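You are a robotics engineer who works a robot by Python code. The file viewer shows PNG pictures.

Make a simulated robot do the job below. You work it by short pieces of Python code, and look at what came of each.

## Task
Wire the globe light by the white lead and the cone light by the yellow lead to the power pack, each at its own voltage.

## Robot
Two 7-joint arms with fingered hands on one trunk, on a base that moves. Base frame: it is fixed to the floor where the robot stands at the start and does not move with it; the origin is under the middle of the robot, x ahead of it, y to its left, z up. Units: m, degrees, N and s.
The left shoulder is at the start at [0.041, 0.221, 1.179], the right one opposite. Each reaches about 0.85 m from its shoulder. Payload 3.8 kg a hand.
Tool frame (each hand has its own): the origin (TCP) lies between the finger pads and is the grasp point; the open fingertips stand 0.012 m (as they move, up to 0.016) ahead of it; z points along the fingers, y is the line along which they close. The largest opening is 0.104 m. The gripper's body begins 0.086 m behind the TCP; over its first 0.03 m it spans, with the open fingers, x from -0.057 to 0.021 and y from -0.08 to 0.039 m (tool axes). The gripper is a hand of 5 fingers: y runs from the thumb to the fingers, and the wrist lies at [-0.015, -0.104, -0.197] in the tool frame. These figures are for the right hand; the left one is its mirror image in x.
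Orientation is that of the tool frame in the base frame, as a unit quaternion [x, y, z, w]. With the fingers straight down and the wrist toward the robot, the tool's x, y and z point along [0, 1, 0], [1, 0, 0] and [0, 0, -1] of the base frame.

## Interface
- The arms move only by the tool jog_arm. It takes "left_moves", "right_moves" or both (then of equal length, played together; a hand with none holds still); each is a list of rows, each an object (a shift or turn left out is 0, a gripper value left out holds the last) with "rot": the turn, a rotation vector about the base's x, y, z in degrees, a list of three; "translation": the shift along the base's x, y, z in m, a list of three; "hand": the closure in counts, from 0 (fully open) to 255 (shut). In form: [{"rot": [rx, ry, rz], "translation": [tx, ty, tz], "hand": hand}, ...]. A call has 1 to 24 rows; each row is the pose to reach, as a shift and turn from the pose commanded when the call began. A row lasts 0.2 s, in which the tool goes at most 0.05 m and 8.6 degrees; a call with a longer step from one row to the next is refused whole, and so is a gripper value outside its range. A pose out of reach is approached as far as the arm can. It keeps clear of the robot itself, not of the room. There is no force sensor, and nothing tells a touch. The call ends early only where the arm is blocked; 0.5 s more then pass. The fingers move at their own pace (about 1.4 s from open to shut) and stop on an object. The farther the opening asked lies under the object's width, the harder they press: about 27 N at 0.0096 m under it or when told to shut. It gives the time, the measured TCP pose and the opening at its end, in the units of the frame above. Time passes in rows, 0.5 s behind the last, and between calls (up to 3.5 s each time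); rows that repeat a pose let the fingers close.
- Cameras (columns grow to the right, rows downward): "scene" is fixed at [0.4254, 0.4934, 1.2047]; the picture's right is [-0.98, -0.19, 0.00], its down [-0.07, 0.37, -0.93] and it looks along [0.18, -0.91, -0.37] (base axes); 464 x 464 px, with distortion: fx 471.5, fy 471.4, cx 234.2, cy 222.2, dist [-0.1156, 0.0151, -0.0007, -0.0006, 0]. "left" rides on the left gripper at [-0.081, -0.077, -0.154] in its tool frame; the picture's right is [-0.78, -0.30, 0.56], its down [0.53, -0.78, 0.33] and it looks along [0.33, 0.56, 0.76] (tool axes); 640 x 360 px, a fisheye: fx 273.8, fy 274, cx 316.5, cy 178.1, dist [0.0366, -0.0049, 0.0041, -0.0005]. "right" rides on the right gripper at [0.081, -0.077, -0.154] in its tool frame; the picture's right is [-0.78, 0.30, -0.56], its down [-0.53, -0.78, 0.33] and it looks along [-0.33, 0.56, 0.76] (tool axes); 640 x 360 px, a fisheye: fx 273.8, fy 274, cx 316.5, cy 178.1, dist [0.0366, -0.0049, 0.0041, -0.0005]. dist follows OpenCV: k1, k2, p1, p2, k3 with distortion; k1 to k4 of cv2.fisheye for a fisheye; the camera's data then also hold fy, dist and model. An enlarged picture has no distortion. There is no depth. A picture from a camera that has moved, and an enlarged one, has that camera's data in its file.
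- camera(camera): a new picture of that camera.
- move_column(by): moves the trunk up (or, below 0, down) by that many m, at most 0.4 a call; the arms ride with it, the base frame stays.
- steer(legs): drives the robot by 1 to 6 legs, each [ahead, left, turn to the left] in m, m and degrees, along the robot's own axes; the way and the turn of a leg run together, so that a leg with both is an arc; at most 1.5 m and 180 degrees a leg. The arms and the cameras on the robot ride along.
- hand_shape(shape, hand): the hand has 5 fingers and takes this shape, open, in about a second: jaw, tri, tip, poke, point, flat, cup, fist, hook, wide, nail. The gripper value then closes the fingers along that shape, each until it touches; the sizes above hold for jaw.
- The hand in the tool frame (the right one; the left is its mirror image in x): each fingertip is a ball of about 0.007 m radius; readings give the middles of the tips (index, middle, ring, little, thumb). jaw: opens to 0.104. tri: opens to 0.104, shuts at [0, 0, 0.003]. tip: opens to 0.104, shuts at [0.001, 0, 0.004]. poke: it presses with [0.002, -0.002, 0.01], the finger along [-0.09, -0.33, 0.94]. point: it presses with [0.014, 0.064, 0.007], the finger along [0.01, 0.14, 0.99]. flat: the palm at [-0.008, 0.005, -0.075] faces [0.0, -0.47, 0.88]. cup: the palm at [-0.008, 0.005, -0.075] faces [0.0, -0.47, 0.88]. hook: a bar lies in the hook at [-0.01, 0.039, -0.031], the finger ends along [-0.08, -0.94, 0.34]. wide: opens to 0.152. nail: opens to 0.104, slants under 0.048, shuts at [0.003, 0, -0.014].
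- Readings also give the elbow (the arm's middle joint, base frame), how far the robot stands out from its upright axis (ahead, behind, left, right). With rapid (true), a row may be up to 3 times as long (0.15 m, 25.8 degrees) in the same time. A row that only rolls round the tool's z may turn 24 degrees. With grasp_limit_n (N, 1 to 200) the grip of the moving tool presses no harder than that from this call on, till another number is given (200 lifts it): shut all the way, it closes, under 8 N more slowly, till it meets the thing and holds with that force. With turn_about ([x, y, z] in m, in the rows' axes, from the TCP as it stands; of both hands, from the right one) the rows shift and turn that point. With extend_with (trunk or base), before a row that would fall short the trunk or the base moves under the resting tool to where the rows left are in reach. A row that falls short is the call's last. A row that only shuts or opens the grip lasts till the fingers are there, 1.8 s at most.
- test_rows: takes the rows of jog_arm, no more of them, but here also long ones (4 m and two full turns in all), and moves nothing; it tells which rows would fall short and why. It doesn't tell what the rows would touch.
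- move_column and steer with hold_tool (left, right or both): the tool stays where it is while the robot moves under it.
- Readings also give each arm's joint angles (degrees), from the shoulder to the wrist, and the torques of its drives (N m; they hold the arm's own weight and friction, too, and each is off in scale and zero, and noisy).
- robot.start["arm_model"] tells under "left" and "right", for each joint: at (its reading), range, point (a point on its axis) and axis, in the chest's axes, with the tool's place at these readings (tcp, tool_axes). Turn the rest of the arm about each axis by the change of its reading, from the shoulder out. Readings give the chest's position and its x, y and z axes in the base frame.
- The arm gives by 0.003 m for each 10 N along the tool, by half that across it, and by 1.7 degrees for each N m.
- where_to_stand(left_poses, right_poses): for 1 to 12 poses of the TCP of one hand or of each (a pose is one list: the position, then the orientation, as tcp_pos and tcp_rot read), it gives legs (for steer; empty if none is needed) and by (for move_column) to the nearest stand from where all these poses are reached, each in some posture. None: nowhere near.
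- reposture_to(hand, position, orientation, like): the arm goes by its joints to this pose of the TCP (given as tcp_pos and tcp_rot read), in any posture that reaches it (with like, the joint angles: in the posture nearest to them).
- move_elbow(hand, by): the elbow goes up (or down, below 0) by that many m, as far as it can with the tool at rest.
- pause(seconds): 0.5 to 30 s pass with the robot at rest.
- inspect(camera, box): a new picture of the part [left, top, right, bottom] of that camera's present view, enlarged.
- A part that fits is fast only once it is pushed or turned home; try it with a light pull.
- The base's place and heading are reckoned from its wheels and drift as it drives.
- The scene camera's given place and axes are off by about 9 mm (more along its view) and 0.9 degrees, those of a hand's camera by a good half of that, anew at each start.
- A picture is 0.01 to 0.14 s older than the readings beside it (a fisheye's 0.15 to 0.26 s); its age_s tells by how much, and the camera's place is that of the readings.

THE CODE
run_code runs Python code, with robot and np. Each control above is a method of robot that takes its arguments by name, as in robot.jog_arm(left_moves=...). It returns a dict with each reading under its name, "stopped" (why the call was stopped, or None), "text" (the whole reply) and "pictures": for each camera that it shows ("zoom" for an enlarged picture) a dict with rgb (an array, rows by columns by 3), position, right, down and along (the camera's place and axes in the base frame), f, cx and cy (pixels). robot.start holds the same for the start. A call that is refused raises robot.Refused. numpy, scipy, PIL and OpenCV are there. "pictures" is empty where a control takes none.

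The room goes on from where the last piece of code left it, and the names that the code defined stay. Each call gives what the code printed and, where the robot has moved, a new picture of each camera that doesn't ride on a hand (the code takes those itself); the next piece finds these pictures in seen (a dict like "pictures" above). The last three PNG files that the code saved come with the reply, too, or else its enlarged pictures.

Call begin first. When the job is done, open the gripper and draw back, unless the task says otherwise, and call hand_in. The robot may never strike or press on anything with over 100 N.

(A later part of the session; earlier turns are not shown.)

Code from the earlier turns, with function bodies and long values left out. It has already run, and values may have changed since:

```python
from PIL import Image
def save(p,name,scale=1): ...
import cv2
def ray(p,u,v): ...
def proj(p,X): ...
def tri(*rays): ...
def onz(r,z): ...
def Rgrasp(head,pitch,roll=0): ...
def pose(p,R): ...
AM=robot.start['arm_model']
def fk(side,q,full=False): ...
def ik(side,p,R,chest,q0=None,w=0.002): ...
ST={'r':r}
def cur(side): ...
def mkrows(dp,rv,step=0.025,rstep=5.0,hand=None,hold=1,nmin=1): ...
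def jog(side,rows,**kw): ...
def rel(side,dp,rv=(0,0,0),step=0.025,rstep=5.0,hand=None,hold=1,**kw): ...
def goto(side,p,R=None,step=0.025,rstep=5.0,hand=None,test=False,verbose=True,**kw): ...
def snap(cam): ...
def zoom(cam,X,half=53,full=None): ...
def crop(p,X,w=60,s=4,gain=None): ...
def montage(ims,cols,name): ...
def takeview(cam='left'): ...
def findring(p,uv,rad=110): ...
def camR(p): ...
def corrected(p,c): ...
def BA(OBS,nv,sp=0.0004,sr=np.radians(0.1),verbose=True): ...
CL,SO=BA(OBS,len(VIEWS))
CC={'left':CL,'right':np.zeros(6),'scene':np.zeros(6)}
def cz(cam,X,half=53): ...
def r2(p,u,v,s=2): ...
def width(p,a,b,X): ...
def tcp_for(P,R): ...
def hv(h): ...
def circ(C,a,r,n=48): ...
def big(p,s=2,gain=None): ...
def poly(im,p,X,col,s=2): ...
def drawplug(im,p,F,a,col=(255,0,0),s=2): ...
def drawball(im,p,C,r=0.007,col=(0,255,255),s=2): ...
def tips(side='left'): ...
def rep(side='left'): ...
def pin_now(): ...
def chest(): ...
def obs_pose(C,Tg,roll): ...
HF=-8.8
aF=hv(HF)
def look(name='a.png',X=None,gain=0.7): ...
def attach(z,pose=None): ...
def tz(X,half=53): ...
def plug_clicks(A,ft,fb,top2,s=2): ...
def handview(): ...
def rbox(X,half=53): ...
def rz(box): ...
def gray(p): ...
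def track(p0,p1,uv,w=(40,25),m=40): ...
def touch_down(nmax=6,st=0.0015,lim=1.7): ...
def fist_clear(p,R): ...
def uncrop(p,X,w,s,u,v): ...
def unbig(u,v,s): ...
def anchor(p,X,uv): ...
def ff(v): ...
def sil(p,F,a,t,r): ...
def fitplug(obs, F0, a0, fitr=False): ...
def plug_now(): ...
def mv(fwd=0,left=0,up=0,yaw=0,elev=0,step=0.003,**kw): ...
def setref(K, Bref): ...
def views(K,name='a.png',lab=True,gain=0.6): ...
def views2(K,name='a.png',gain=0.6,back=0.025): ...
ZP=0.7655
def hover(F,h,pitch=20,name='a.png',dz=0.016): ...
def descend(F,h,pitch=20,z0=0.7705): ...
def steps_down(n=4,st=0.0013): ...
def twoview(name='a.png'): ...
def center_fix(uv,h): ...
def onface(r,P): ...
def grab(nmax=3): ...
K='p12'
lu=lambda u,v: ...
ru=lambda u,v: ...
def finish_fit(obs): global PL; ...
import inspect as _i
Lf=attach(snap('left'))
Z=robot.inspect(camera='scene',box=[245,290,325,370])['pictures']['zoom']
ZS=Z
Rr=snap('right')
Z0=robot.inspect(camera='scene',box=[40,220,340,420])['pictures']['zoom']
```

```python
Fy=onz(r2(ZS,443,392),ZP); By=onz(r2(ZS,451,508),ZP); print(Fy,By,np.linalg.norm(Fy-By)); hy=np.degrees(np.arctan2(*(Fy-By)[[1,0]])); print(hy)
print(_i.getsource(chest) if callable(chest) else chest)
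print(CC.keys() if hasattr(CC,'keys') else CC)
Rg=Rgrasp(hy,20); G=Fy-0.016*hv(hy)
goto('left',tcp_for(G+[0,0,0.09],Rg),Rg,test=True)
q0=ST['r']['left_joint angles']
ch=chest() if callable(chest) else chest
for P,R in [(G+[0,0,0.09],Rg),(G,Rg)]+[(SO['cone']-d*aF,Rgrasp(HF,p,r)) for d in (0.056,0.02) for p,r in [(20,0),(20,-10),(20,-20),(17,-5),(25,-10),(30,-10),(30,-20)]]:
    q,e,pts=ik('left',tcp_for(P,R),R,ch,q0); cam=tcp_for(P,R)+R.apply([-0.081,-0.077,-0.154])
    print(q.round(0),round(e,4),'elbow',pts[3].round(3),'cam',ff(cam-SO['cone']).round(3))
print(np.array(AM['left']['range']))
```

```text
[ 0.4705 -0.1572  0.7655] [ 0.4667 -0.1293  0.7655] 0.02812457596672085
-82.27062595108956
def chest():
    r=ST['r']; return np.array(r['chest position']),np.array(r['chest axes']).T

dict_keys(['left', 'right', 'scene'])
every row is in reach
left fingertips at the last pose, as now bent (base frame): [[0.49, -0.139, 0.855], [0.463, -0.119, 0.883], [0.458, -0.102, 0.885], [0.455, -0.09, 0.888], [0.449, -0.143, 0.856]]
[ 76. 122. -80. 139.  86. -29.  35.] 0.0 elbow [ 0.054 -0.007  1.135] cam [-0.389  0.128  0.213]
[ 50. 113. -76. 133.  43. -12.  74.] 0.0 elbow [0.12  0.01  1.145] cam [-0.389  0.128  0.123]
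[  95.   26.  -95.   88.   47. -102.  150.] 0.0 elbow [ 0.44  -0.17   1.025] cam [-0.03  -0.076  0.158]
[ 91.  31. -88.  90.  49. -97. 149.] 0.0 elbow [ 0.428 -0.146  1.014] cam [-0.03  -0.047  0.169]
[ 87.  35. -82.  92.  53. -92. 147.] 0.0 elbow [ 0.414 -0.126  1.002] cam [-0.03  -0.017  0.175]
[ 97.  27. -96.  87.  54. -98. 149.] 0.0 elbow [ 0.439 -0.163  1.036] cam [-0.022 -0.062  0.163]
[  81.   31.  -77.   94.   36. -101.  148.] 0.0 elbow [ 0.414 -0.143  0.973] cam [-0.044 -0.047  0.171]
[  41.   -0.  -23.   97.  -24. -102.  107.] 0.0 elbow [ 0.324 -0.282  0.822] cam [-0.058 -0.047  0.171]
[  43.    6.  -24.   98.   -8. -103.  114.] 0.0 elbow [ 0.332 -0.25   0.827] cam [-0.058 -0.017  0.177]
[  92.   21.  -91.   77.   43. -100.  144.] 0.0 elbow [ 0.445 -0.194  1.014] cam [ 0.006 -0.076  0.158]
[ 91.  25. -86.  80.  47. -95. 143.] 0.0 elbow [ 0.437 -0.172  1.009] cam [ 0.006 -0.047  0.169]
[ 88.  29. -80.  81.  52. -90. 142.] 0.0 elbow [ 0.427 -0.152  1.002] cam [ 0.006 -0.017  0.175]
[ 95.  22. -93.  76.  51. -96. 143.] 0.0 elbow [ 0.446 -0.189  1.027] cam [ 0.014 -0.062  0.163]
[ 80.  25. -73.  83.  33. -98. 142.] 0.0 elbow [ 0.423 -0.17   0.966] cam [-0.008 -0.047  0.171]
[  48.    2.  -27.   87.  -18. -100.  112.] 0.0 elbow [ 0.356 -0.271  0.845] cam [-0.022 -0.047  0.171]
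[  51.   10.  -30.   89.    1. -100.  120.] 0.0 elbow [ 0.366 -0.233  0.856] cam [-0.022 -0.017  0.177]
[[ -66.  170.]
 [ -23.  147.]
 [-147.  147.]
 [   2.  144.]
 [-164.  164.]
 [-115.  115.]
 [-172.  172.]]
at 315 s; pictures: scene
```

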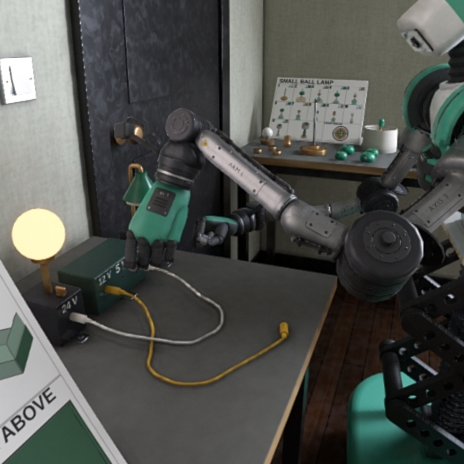

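```python
Rg=Rgrasp(hy,20); G=Fy-0.016*hv(hy)
goto('left',tcp_for(G+[0,0,0.09],Rg),Rg,step=0.02,rstep=4.5,hand=190)
Lf=attach(snap('left')); im=big(Lf,2,0.8); drawplug(im,Lf,Fy,hv(hy)); Image.fromarray(im).save('a.png')
```

```text
left at [ 0.4703 -0.1418  0.8406] err [ 0.0006  0.0018 -0.0009] rot err 0.26 q [-28.2, 41.8, 50.1, 139.3, 70.1, -72.0, 22.9] elbow [0.0472, -0.0586, 0.9047] gap 0.0253
at 319 s; pictures: scene, a.png
```

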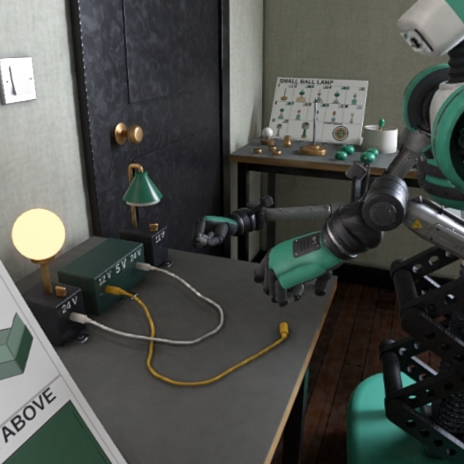

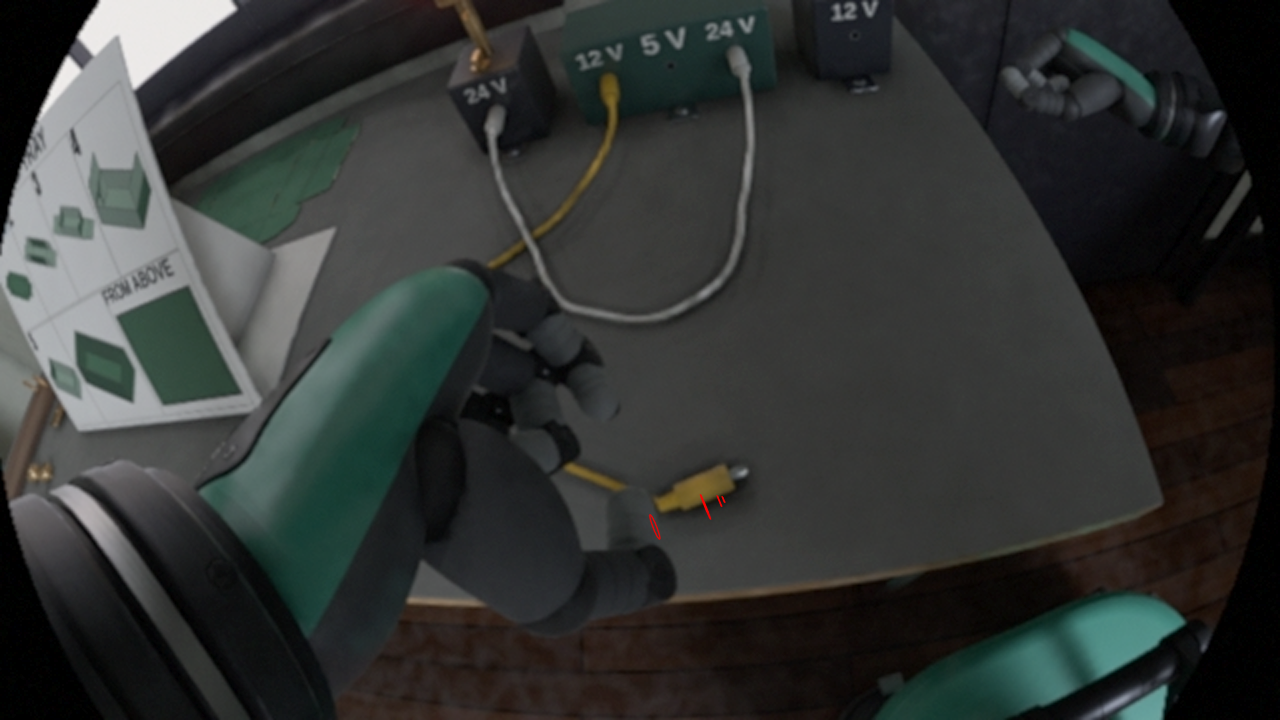

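```python
F=onz(r2(Lf,729,477),ZP); Bk=onz(r2(Lf,678,496),ZP); h=np.degrees(np.arctan2(*(F-Bk)[[1,0]])); print(F,Bk,np.linalg.norm(F-Bk),h)
A=hover(F,h,dz=0.02)
```

```text
[ 0.4814 -0.1714  0.7655] [ 0.4788 -0.1459  0.7655] 0.025676857902128765 -84.27886567393003
left at [ 0.4809 -0.1582  0.8187] err [-0.0001 -0.0004  0.0022] rot err 0.16 q [-27.4, 43.6, 43.2, 138.0, 66.5, -68.1, 23.4] elbow [0.0555, -0.0546, 0.9056] gap 0.0253
left at [ 0.481  -0.1584  0.7715] err [-0.     -0.0006  0.    ] rot err 0.42 q [-28.8, 41.2, 36.8, 134.6, 62.3, -61.7, 19.2] elbow [0.0431, -0.0649, 0.9005] gap 0.0253
[ 0.481  -0.1584  0.7715] gap 0.0253 [[-0.0029, 0.02, -0.0132], [-0.0021, -0.0207, -0.0143]] tq [2.13, 7.11, 5.08, 4.3, 0.18, 0.63, -0.01]
at 322 s; pictures: scene, a.png
```

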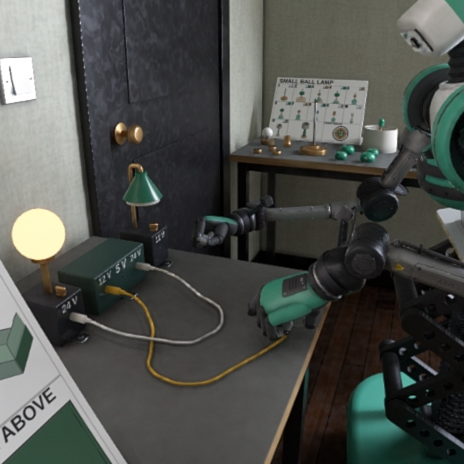

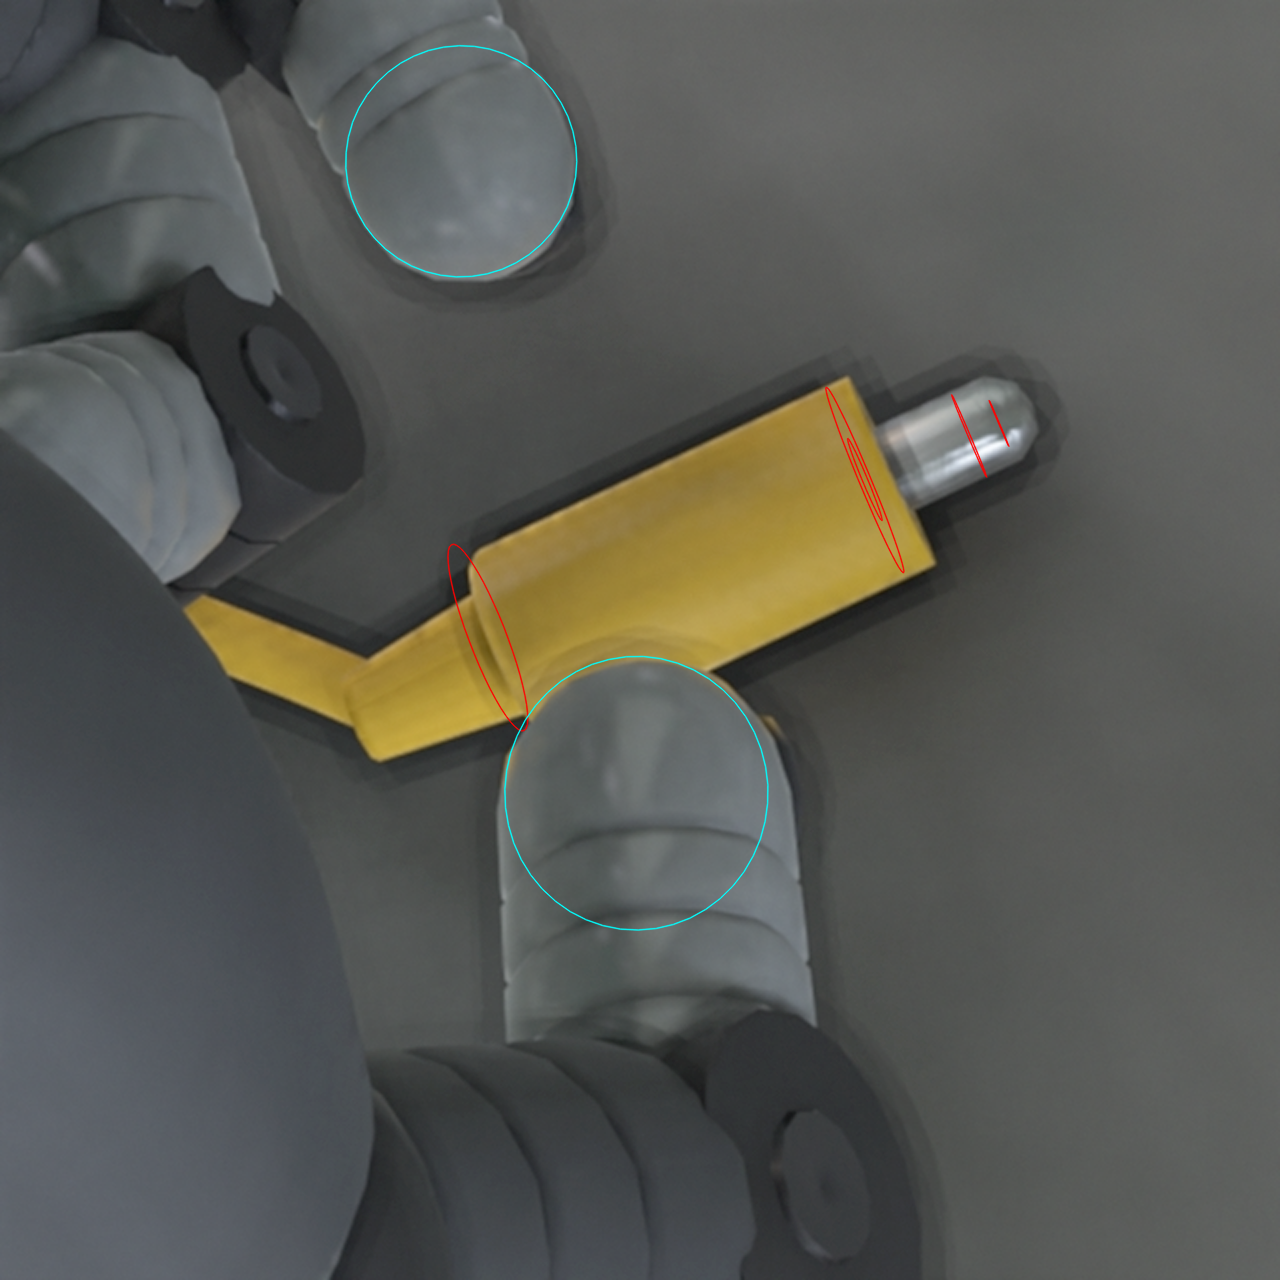

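```python
F,h=plug_clicks(A,(850,377),(935,563),(485,548)); print(F,h)
descend(F,h,pitch=20,z0=0.772); steps_down(2)
Zs=robot.inspect(camera='scene',box=[245,290,325,370])['pictures']['zoom']
montage([big(handview(),1.5,0.8),cv2.resize(big(Zs,2,0.7),(960,960))],2,'a.png')
```

```text
[ 0.4815 -0.1732  0.7655] -81.7607602691486
[ 0.4811 -0.1572  0.7711] [1.23, 5.99, 5.03, 4.54, 0.17, 0.77, -0.05]
[ 0.4812 -0.1572  0.7694] [1.47, 6.19, 4.83, 4.52, 0.14, 0.78, -0.07]
[ 0.4801 -0.1568  0.7698] [1.7, 6.19, 4.75, 4.56, 0.11, 0.76, -0.04]
at 325 s; pictures: scene, a.png
```

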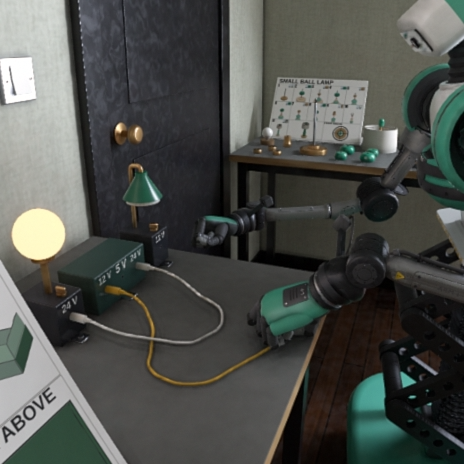

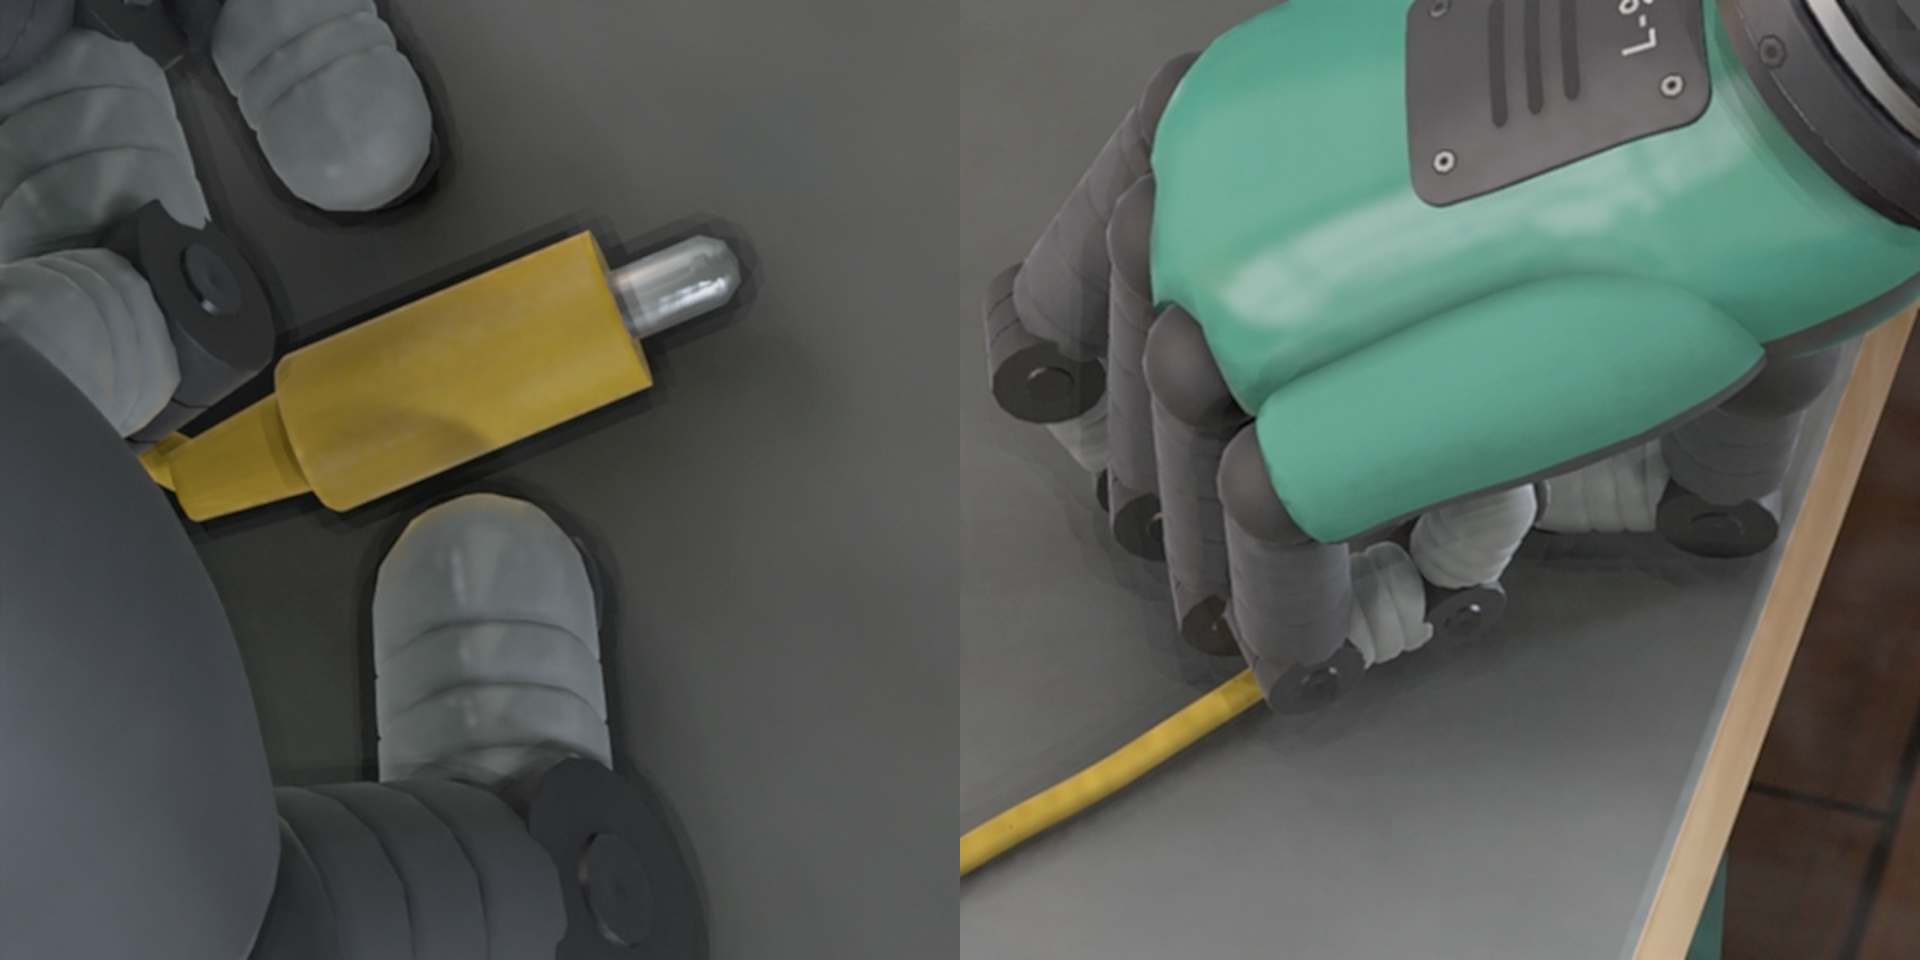

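```python
v=center_fix((620,308),h); rel('left',v,step=0.004)
base=np.array(ST['r']['left_joint torques']); print(pin_now(),base)
for k in range(4):
    rel('left',[0,0,-0.0012],step=0.004); t=np.array(ST['r']['left_joint torques']); print(pin_now(),t,(t-base).round(2))
    if (t-base)[3]<-0.55 or (t-base)[5]<-0.22: break
Zs=robot.inspect(camera='scene',box=[245,290,325,370])['pictures']['zoom']
montage([big(handview(),1.5,0.8),cv2.resize(big(Zs,2,0.7),(960,960))],2,'a.png')
```

```text
fix -0.1923015873015873 -1.040873015873016
[ 0.4784 -0.1573  0.77  ] [ 1.21  5.98  5.26  4.93  0.12  0.73 -0.06]
[ 0.4795 -0.1578  0.7678] [ 1.41  6.    4.65  4.38  0.12  0.63 -0.04] [ 0.2   0.02 -0.61 -0.55  0.   -0.1   0.02]
[ 0.4801 -0.1579  0.7676] [ 0.95  6.77  4.44  4.2   0.04  0.4  -0.07] [-0.26  0.79 -0.82 -0.73 -0.08 -0.33 -0.01]
at 327 s; pictures: scene, a.png
```

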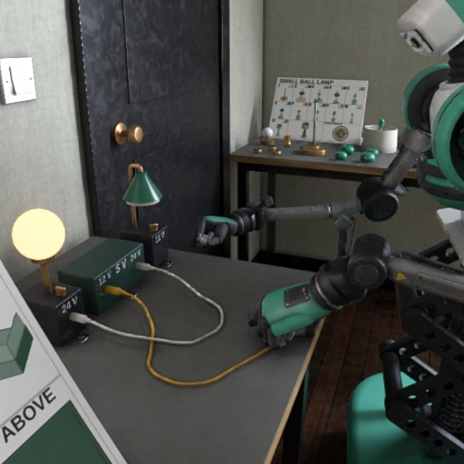

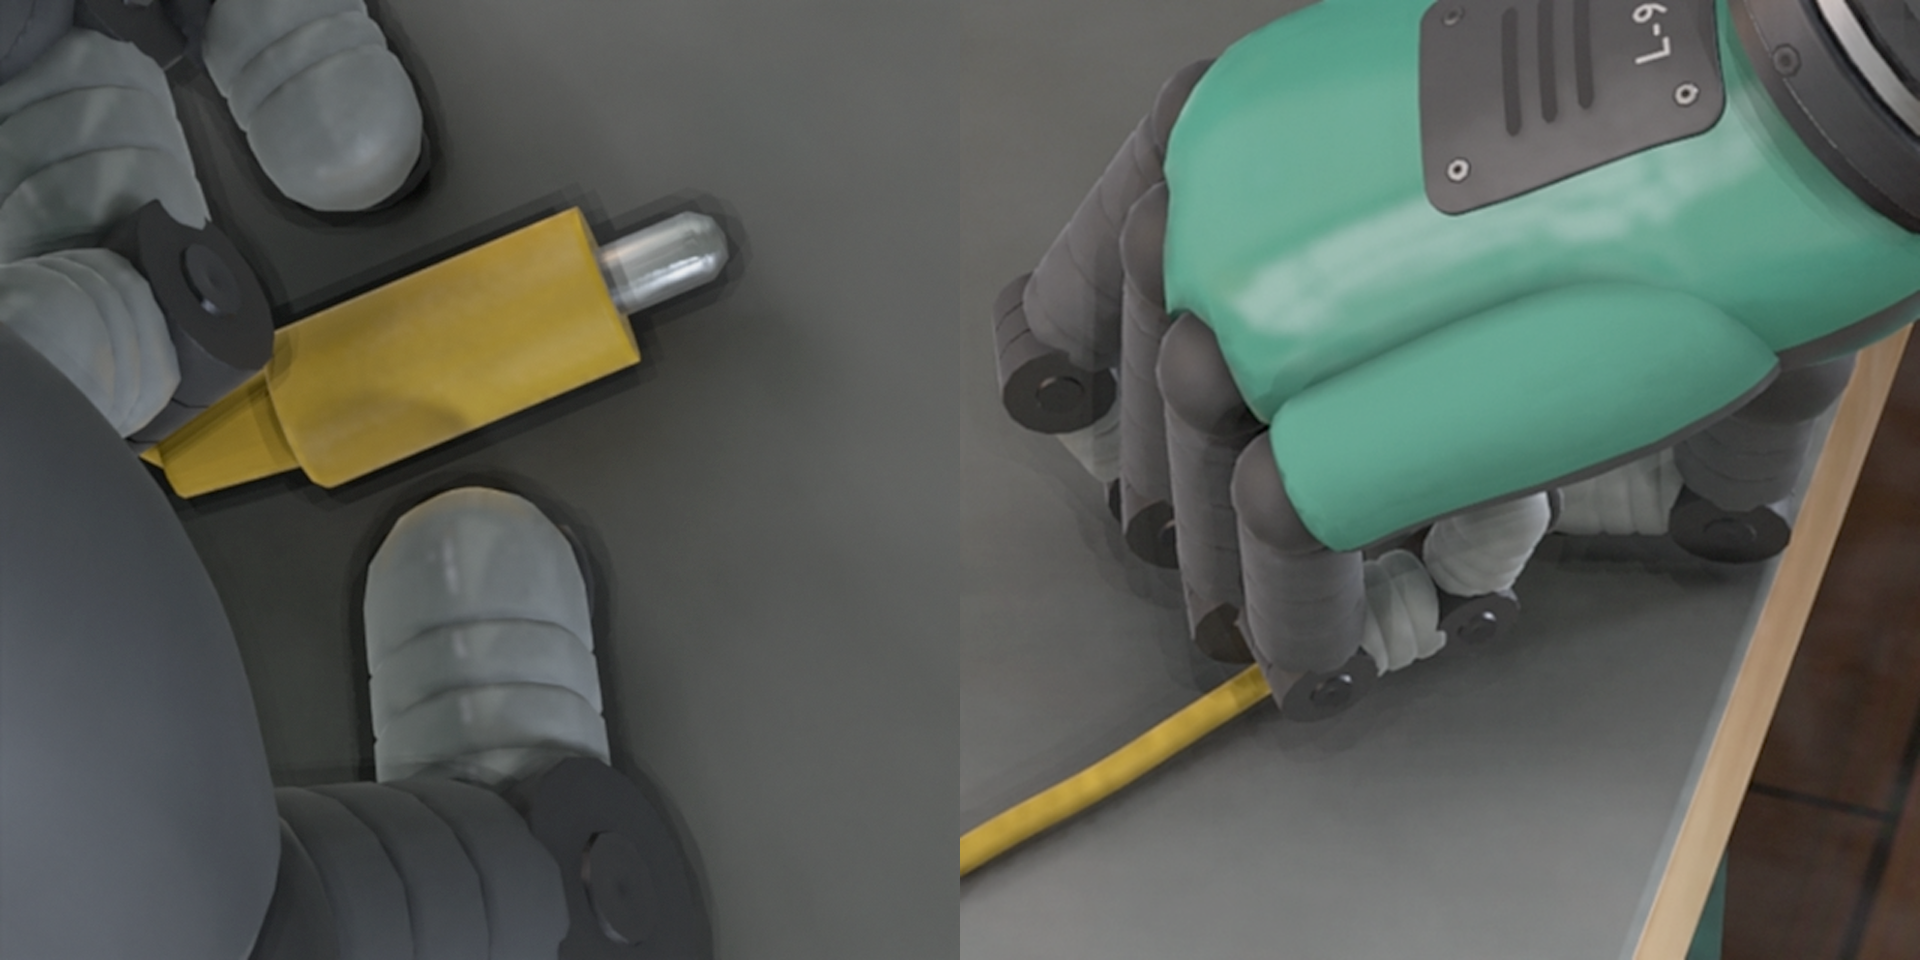

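```python
jog('left',[{'hand':255}],grasp_limit_n=5); rep()
i1=handview()
rel('left',[0,0,0.012],step=0.006); rep()
montage([big(i1,1.5,0.8),big(handview(),1.5,0.8)],2,'a.png')
```

```text
[ 0.4814 -0.1602  0.7535] gap 0.0166 [[-0.0034, 0.0132, -0.014], [-0.0035, -0.0158, -0.0153]] tq [1.0, 5.42, 3.95, 3.87, -0.09, 0.58, -0.15]
[ 0.4809 -0.1604  0.765 ] gap 0.0077 [[-0.0029, 0.0103, -0.0126], [-0.0028, -0.0131, -0.0158]] tq [1.77, 6.48, 4.84, 4.65, 0.15, 0.71, -0.06]
at 329 s; pictures: scene, a.png
```

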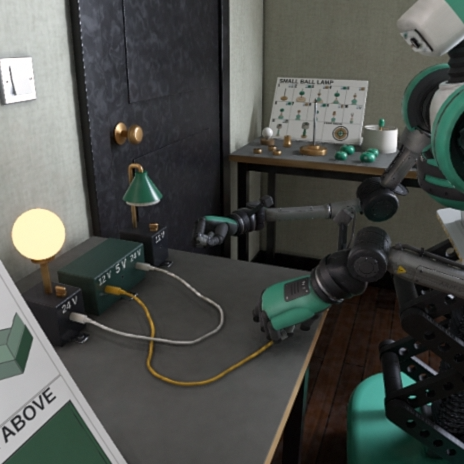

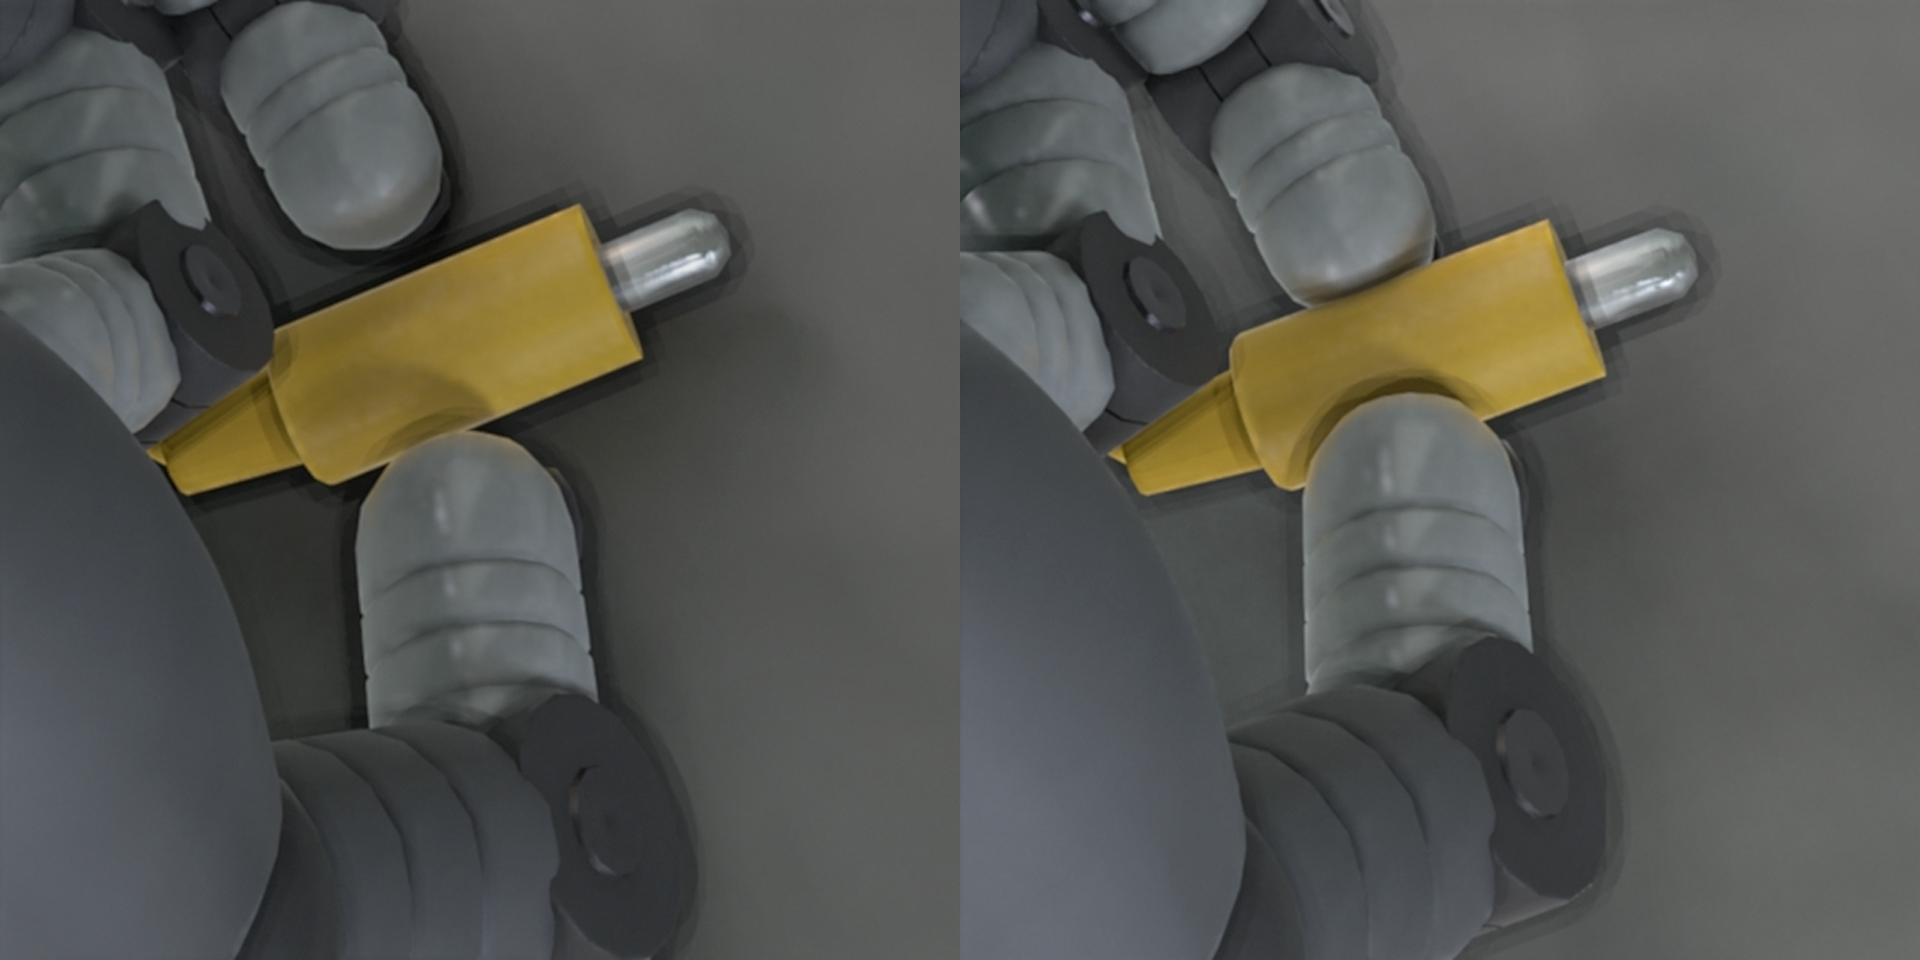

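```python
rel('left',[0,0,0.02],step=0.008); rep()
i1=handview()
R1=Rgrasp(-58,20,0); goto('left',tcp_for(np.array([0.545,-0.205,0.82]),R1),R1,step=0.01,rstep=3)
montage([big(i1,1.5,0.8),big(handview(),1.5,0.8)],2,'a.png')
Z=robot.inspect(camera='scene',box=[60,200,340,420])['pictures']['zoom']; Image.fromarray(big(Z,2,0.8)).save('b.png')
```

```text
[ 0.4802 -0.1599  0.7845] gap 0.0078 [[-0.0029, 0.0103, -0.0126], [-0.0028, -0.0131, -0.0158]] tq [1.92, 7.07, 4.59, 3.83, 0.22, 0.64, -0.02]
left at [ 0.5474 -0.2064  0.8061] err [0.0003 0.0001 0.0001] rot err 0.25 q [-3.7, 49.3, 10.3, 139.5, 29.7, -78.8, 68.7] elbow [0.1406, -0.0431, 0.8786] gap 0.0078
at 332 s; pictures: scene, a.png, b.png
```

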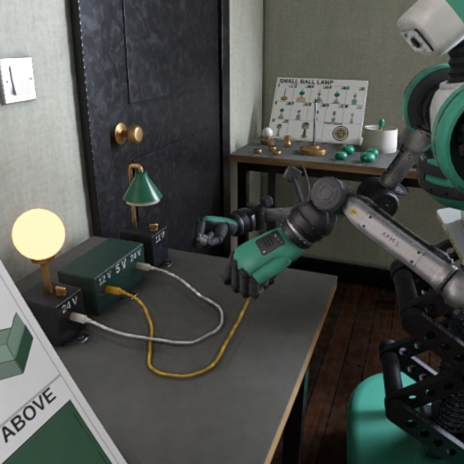

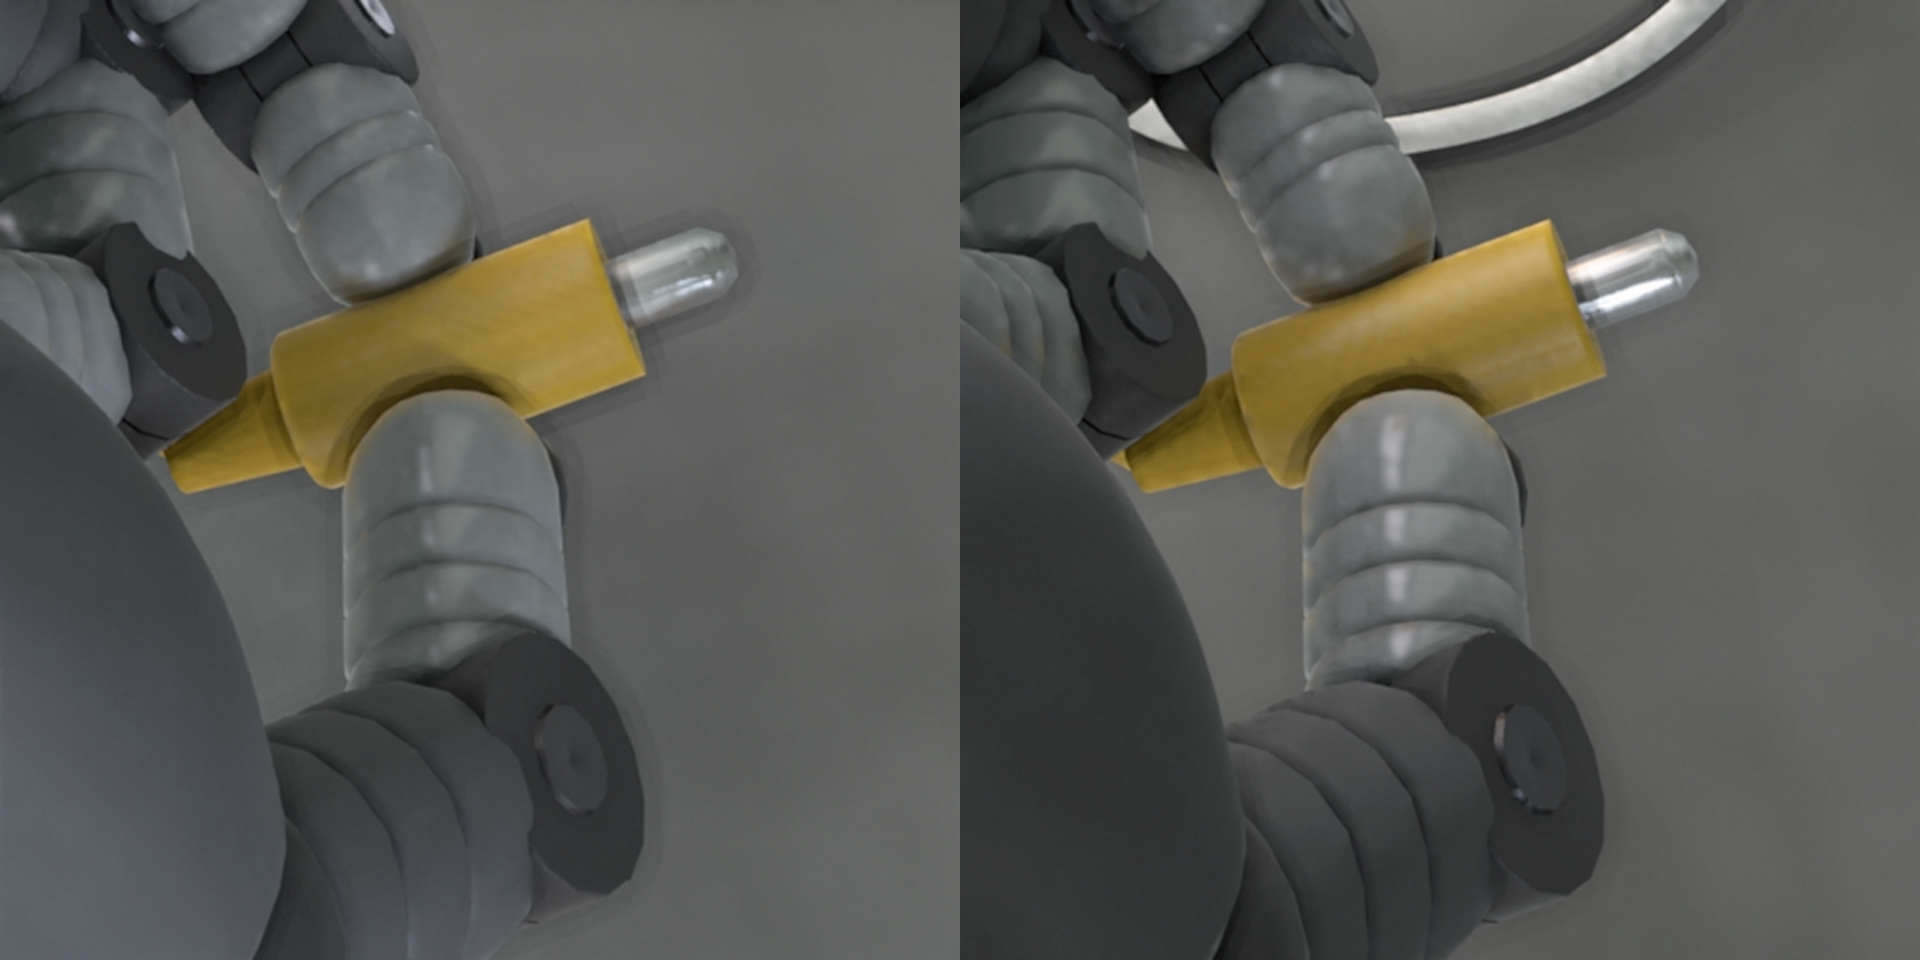

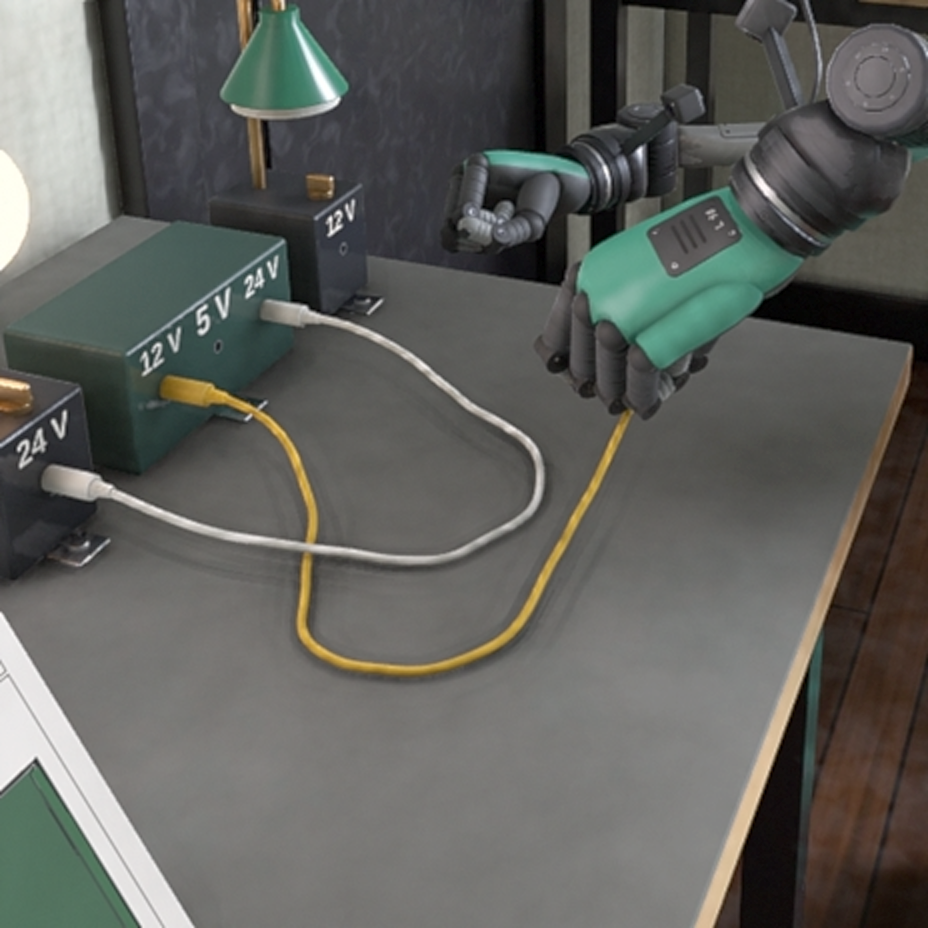

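```python
R1=Rgrasp(-33,20,-3); goto('left',tcp_for(np.array([0.625,-0.275,0.825]),R1),R1,step=0.01,rstep=3)
Z=robot.inspect(camera='scene',box=[60,170,340,420])['pictures']['zoom']
montage([cv2.resize(big(Z,2,0.8),(960,960)),big(handview(),1.5,0.8)],2,'a.png')
Rr=snap('right'); Image.fromarray(big(Rr,2,0.8)).save('b.png')
```

```text
left at [ 0.6282 -0.2746  0.8104] err [ 0.001   0.0015 -0.0006] rot err 0.38 q [34.3, 31.7, -24.6, 123.0, 5.5, -106.2, 91.6] elbow [0.283, -0.1276, 0.8391] gap 0.0068
at 334 s; pictures: scene, a.png, b.png
```

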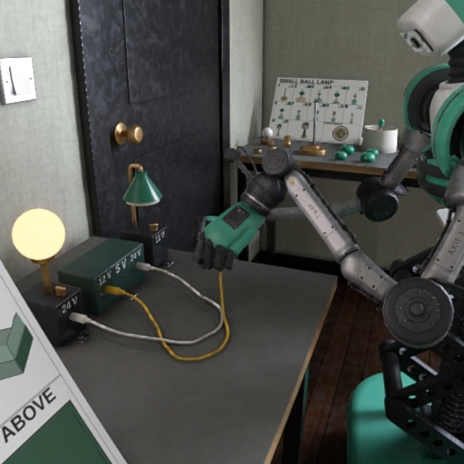

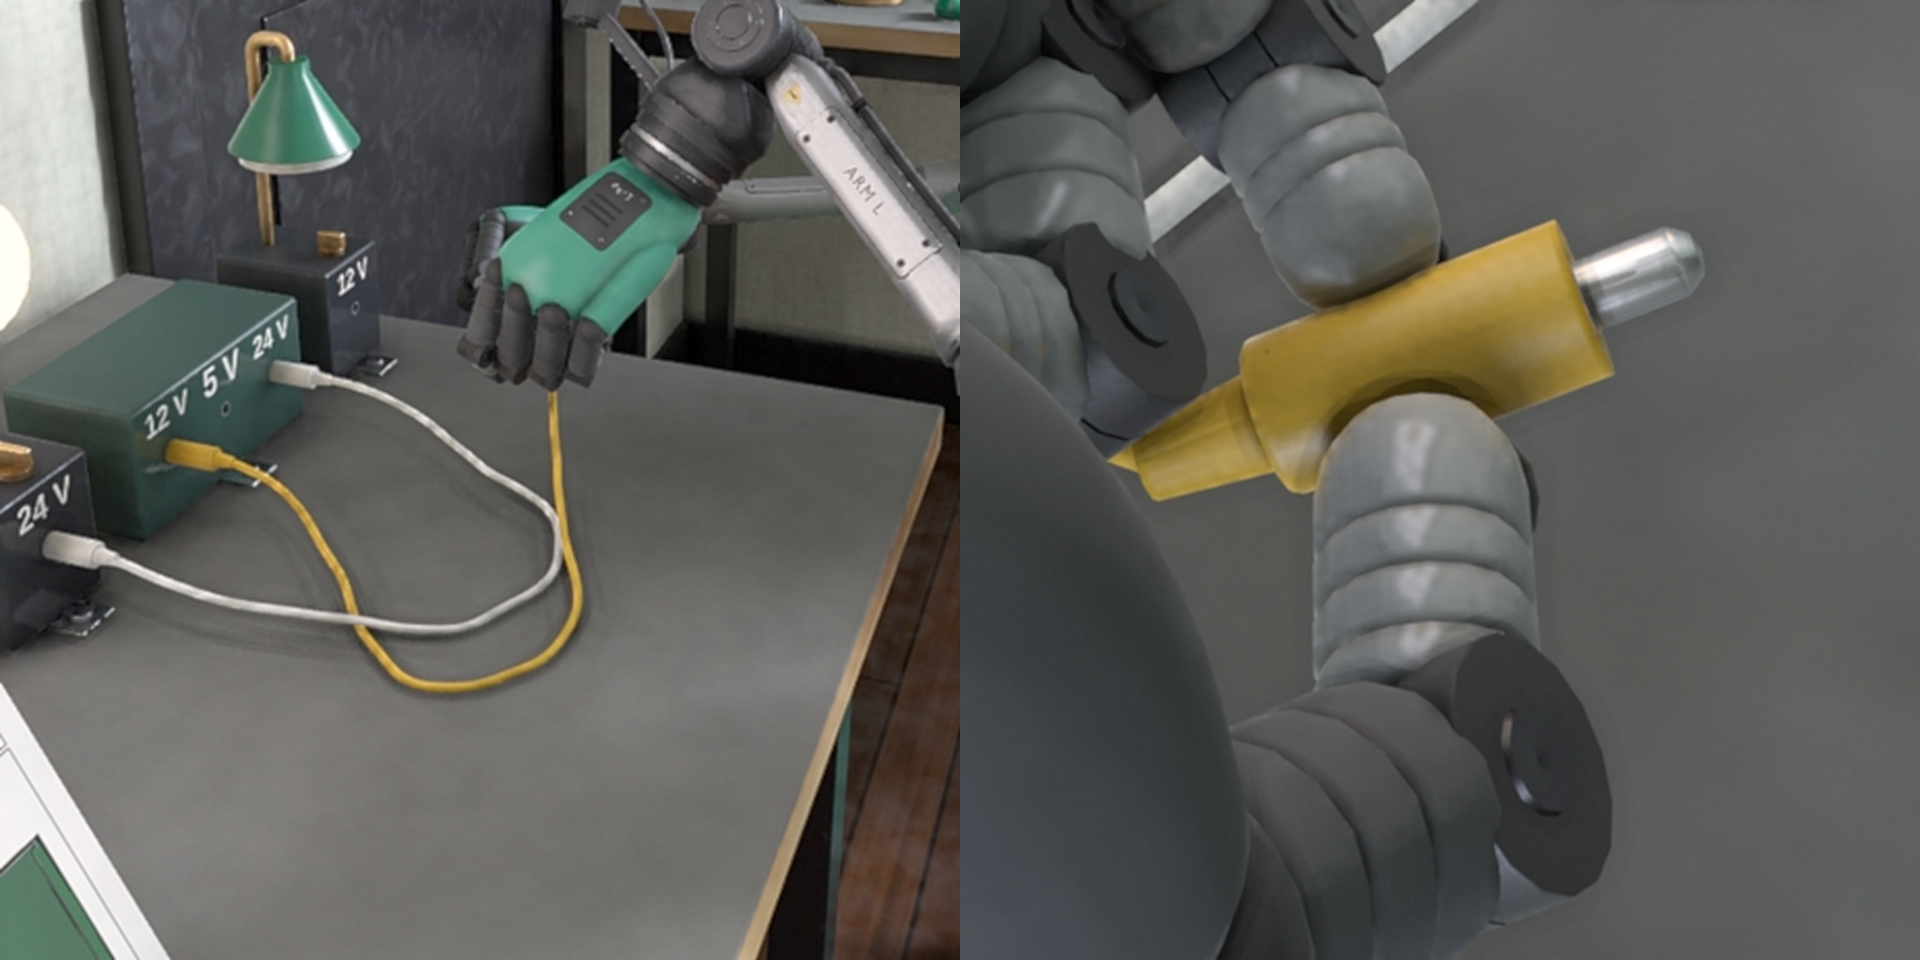

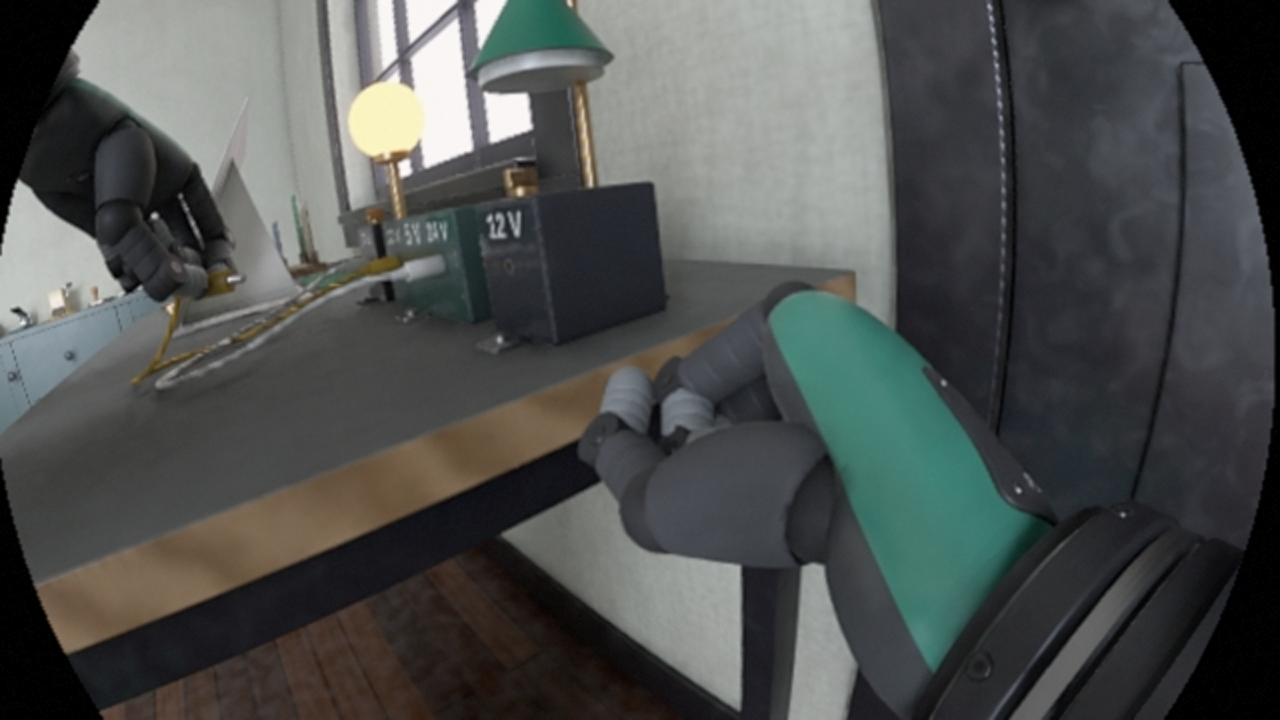

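```python
r=robot.move_elbow(hand='left',by=0.12); ST['r']=r; print(r['stopped'],r['left_joint angles'],r['left_elbow'],cur('left')[0],r['left_finger_gap'])
K='cone'
R2=Rgrasp(HF,20,-5); goto('left',tcp_for(SO[K]-0.075*aF+[0,0,0.01],R2),R2,step=0.01,rstep=3,test=True)
save(handview(),'a.png')
```

```text
None [61.7, 55.2, -57.6, 123.0, 29.9, -97.5, 118.4] [0.3173, -0.0483, 0.9536] [ 0.6284 -0.2749  0.8109] 0.0055
every row is in reach
left fingertips at the last pose, as now bent (base frame): [[0.688, -0.343, 0.809], [0.661, -0.347, 0.846], [0.643, -0.346, 0.848], [0.63, -0.346, 0.849], [0.684, -0.364, 0.813]]
at 336 s; pictures: scene, a.png
```

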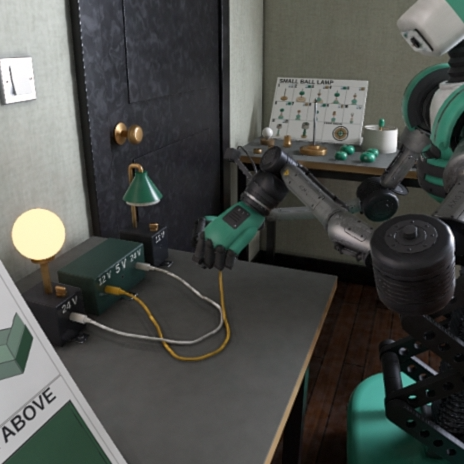

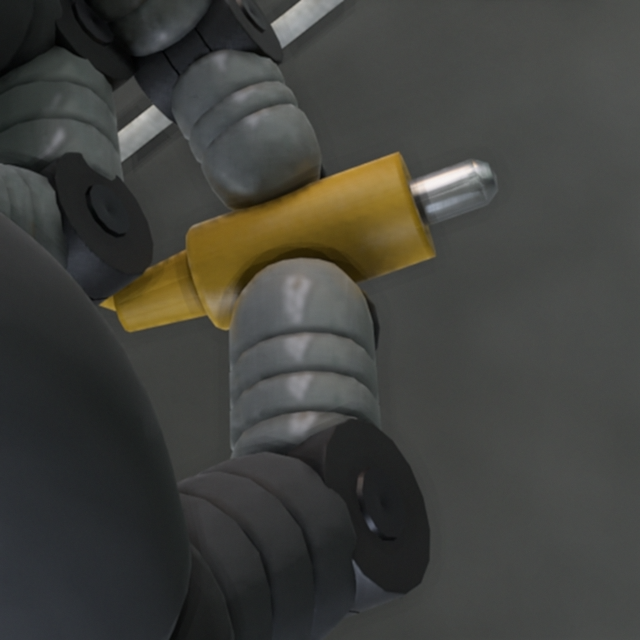

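```python
rep()
goto('left',tcp_for(SO[K]-0.075*aF+[0,0,0.01],R2),R2,step=0.008,rstep=2.5); rep()
Z=robot.inspect(camera='scene',box=[60,130,340,420])['pictures']['zoom']
montage([cv2.resize(big(Z,2,0.8),(960,960)),big(handview(),1.5,0.8)],2,'a.png')
Rr=snap('right'); Image.fromarray(big(Rr,2,0.8)).save('b.png')
Lf=attach(snap('left')); Image.fromarray(big(Lf,2,0.8)).save('c.png')
```

```text
[ 0.6284 -0.2749  0.8109] gap 0.0055 [[-0.003, 0.0088, -0.0126], [-0.003, -0.0127, -0.0151]] tq [10.3, 3.98, 6.37, 2.78, -0.62, 0.13, -0.08]
left at [ 0.6882 -0.3542  0.7966] err [-0.0013 -0.0024 -0.0008] rot err 0.36 q [69.0, 25.8, -61.4, 95.7, 22.2, -113.7, 134.7] elbow [0.4001, -0.1674, 0.9228] gap 0.006
[ 0.6882 -0.3542  0.7966] gap 0.006 [[-0.0041, 0.0092, -0.0127], [-0.003, -0.0127, -0.0151]] tq [14.03, 0.22, 5.75, 3.8, -0.69, -0.15, 0.03]
at 339 s; pictures: scene, a.png, b.png, c.png
```

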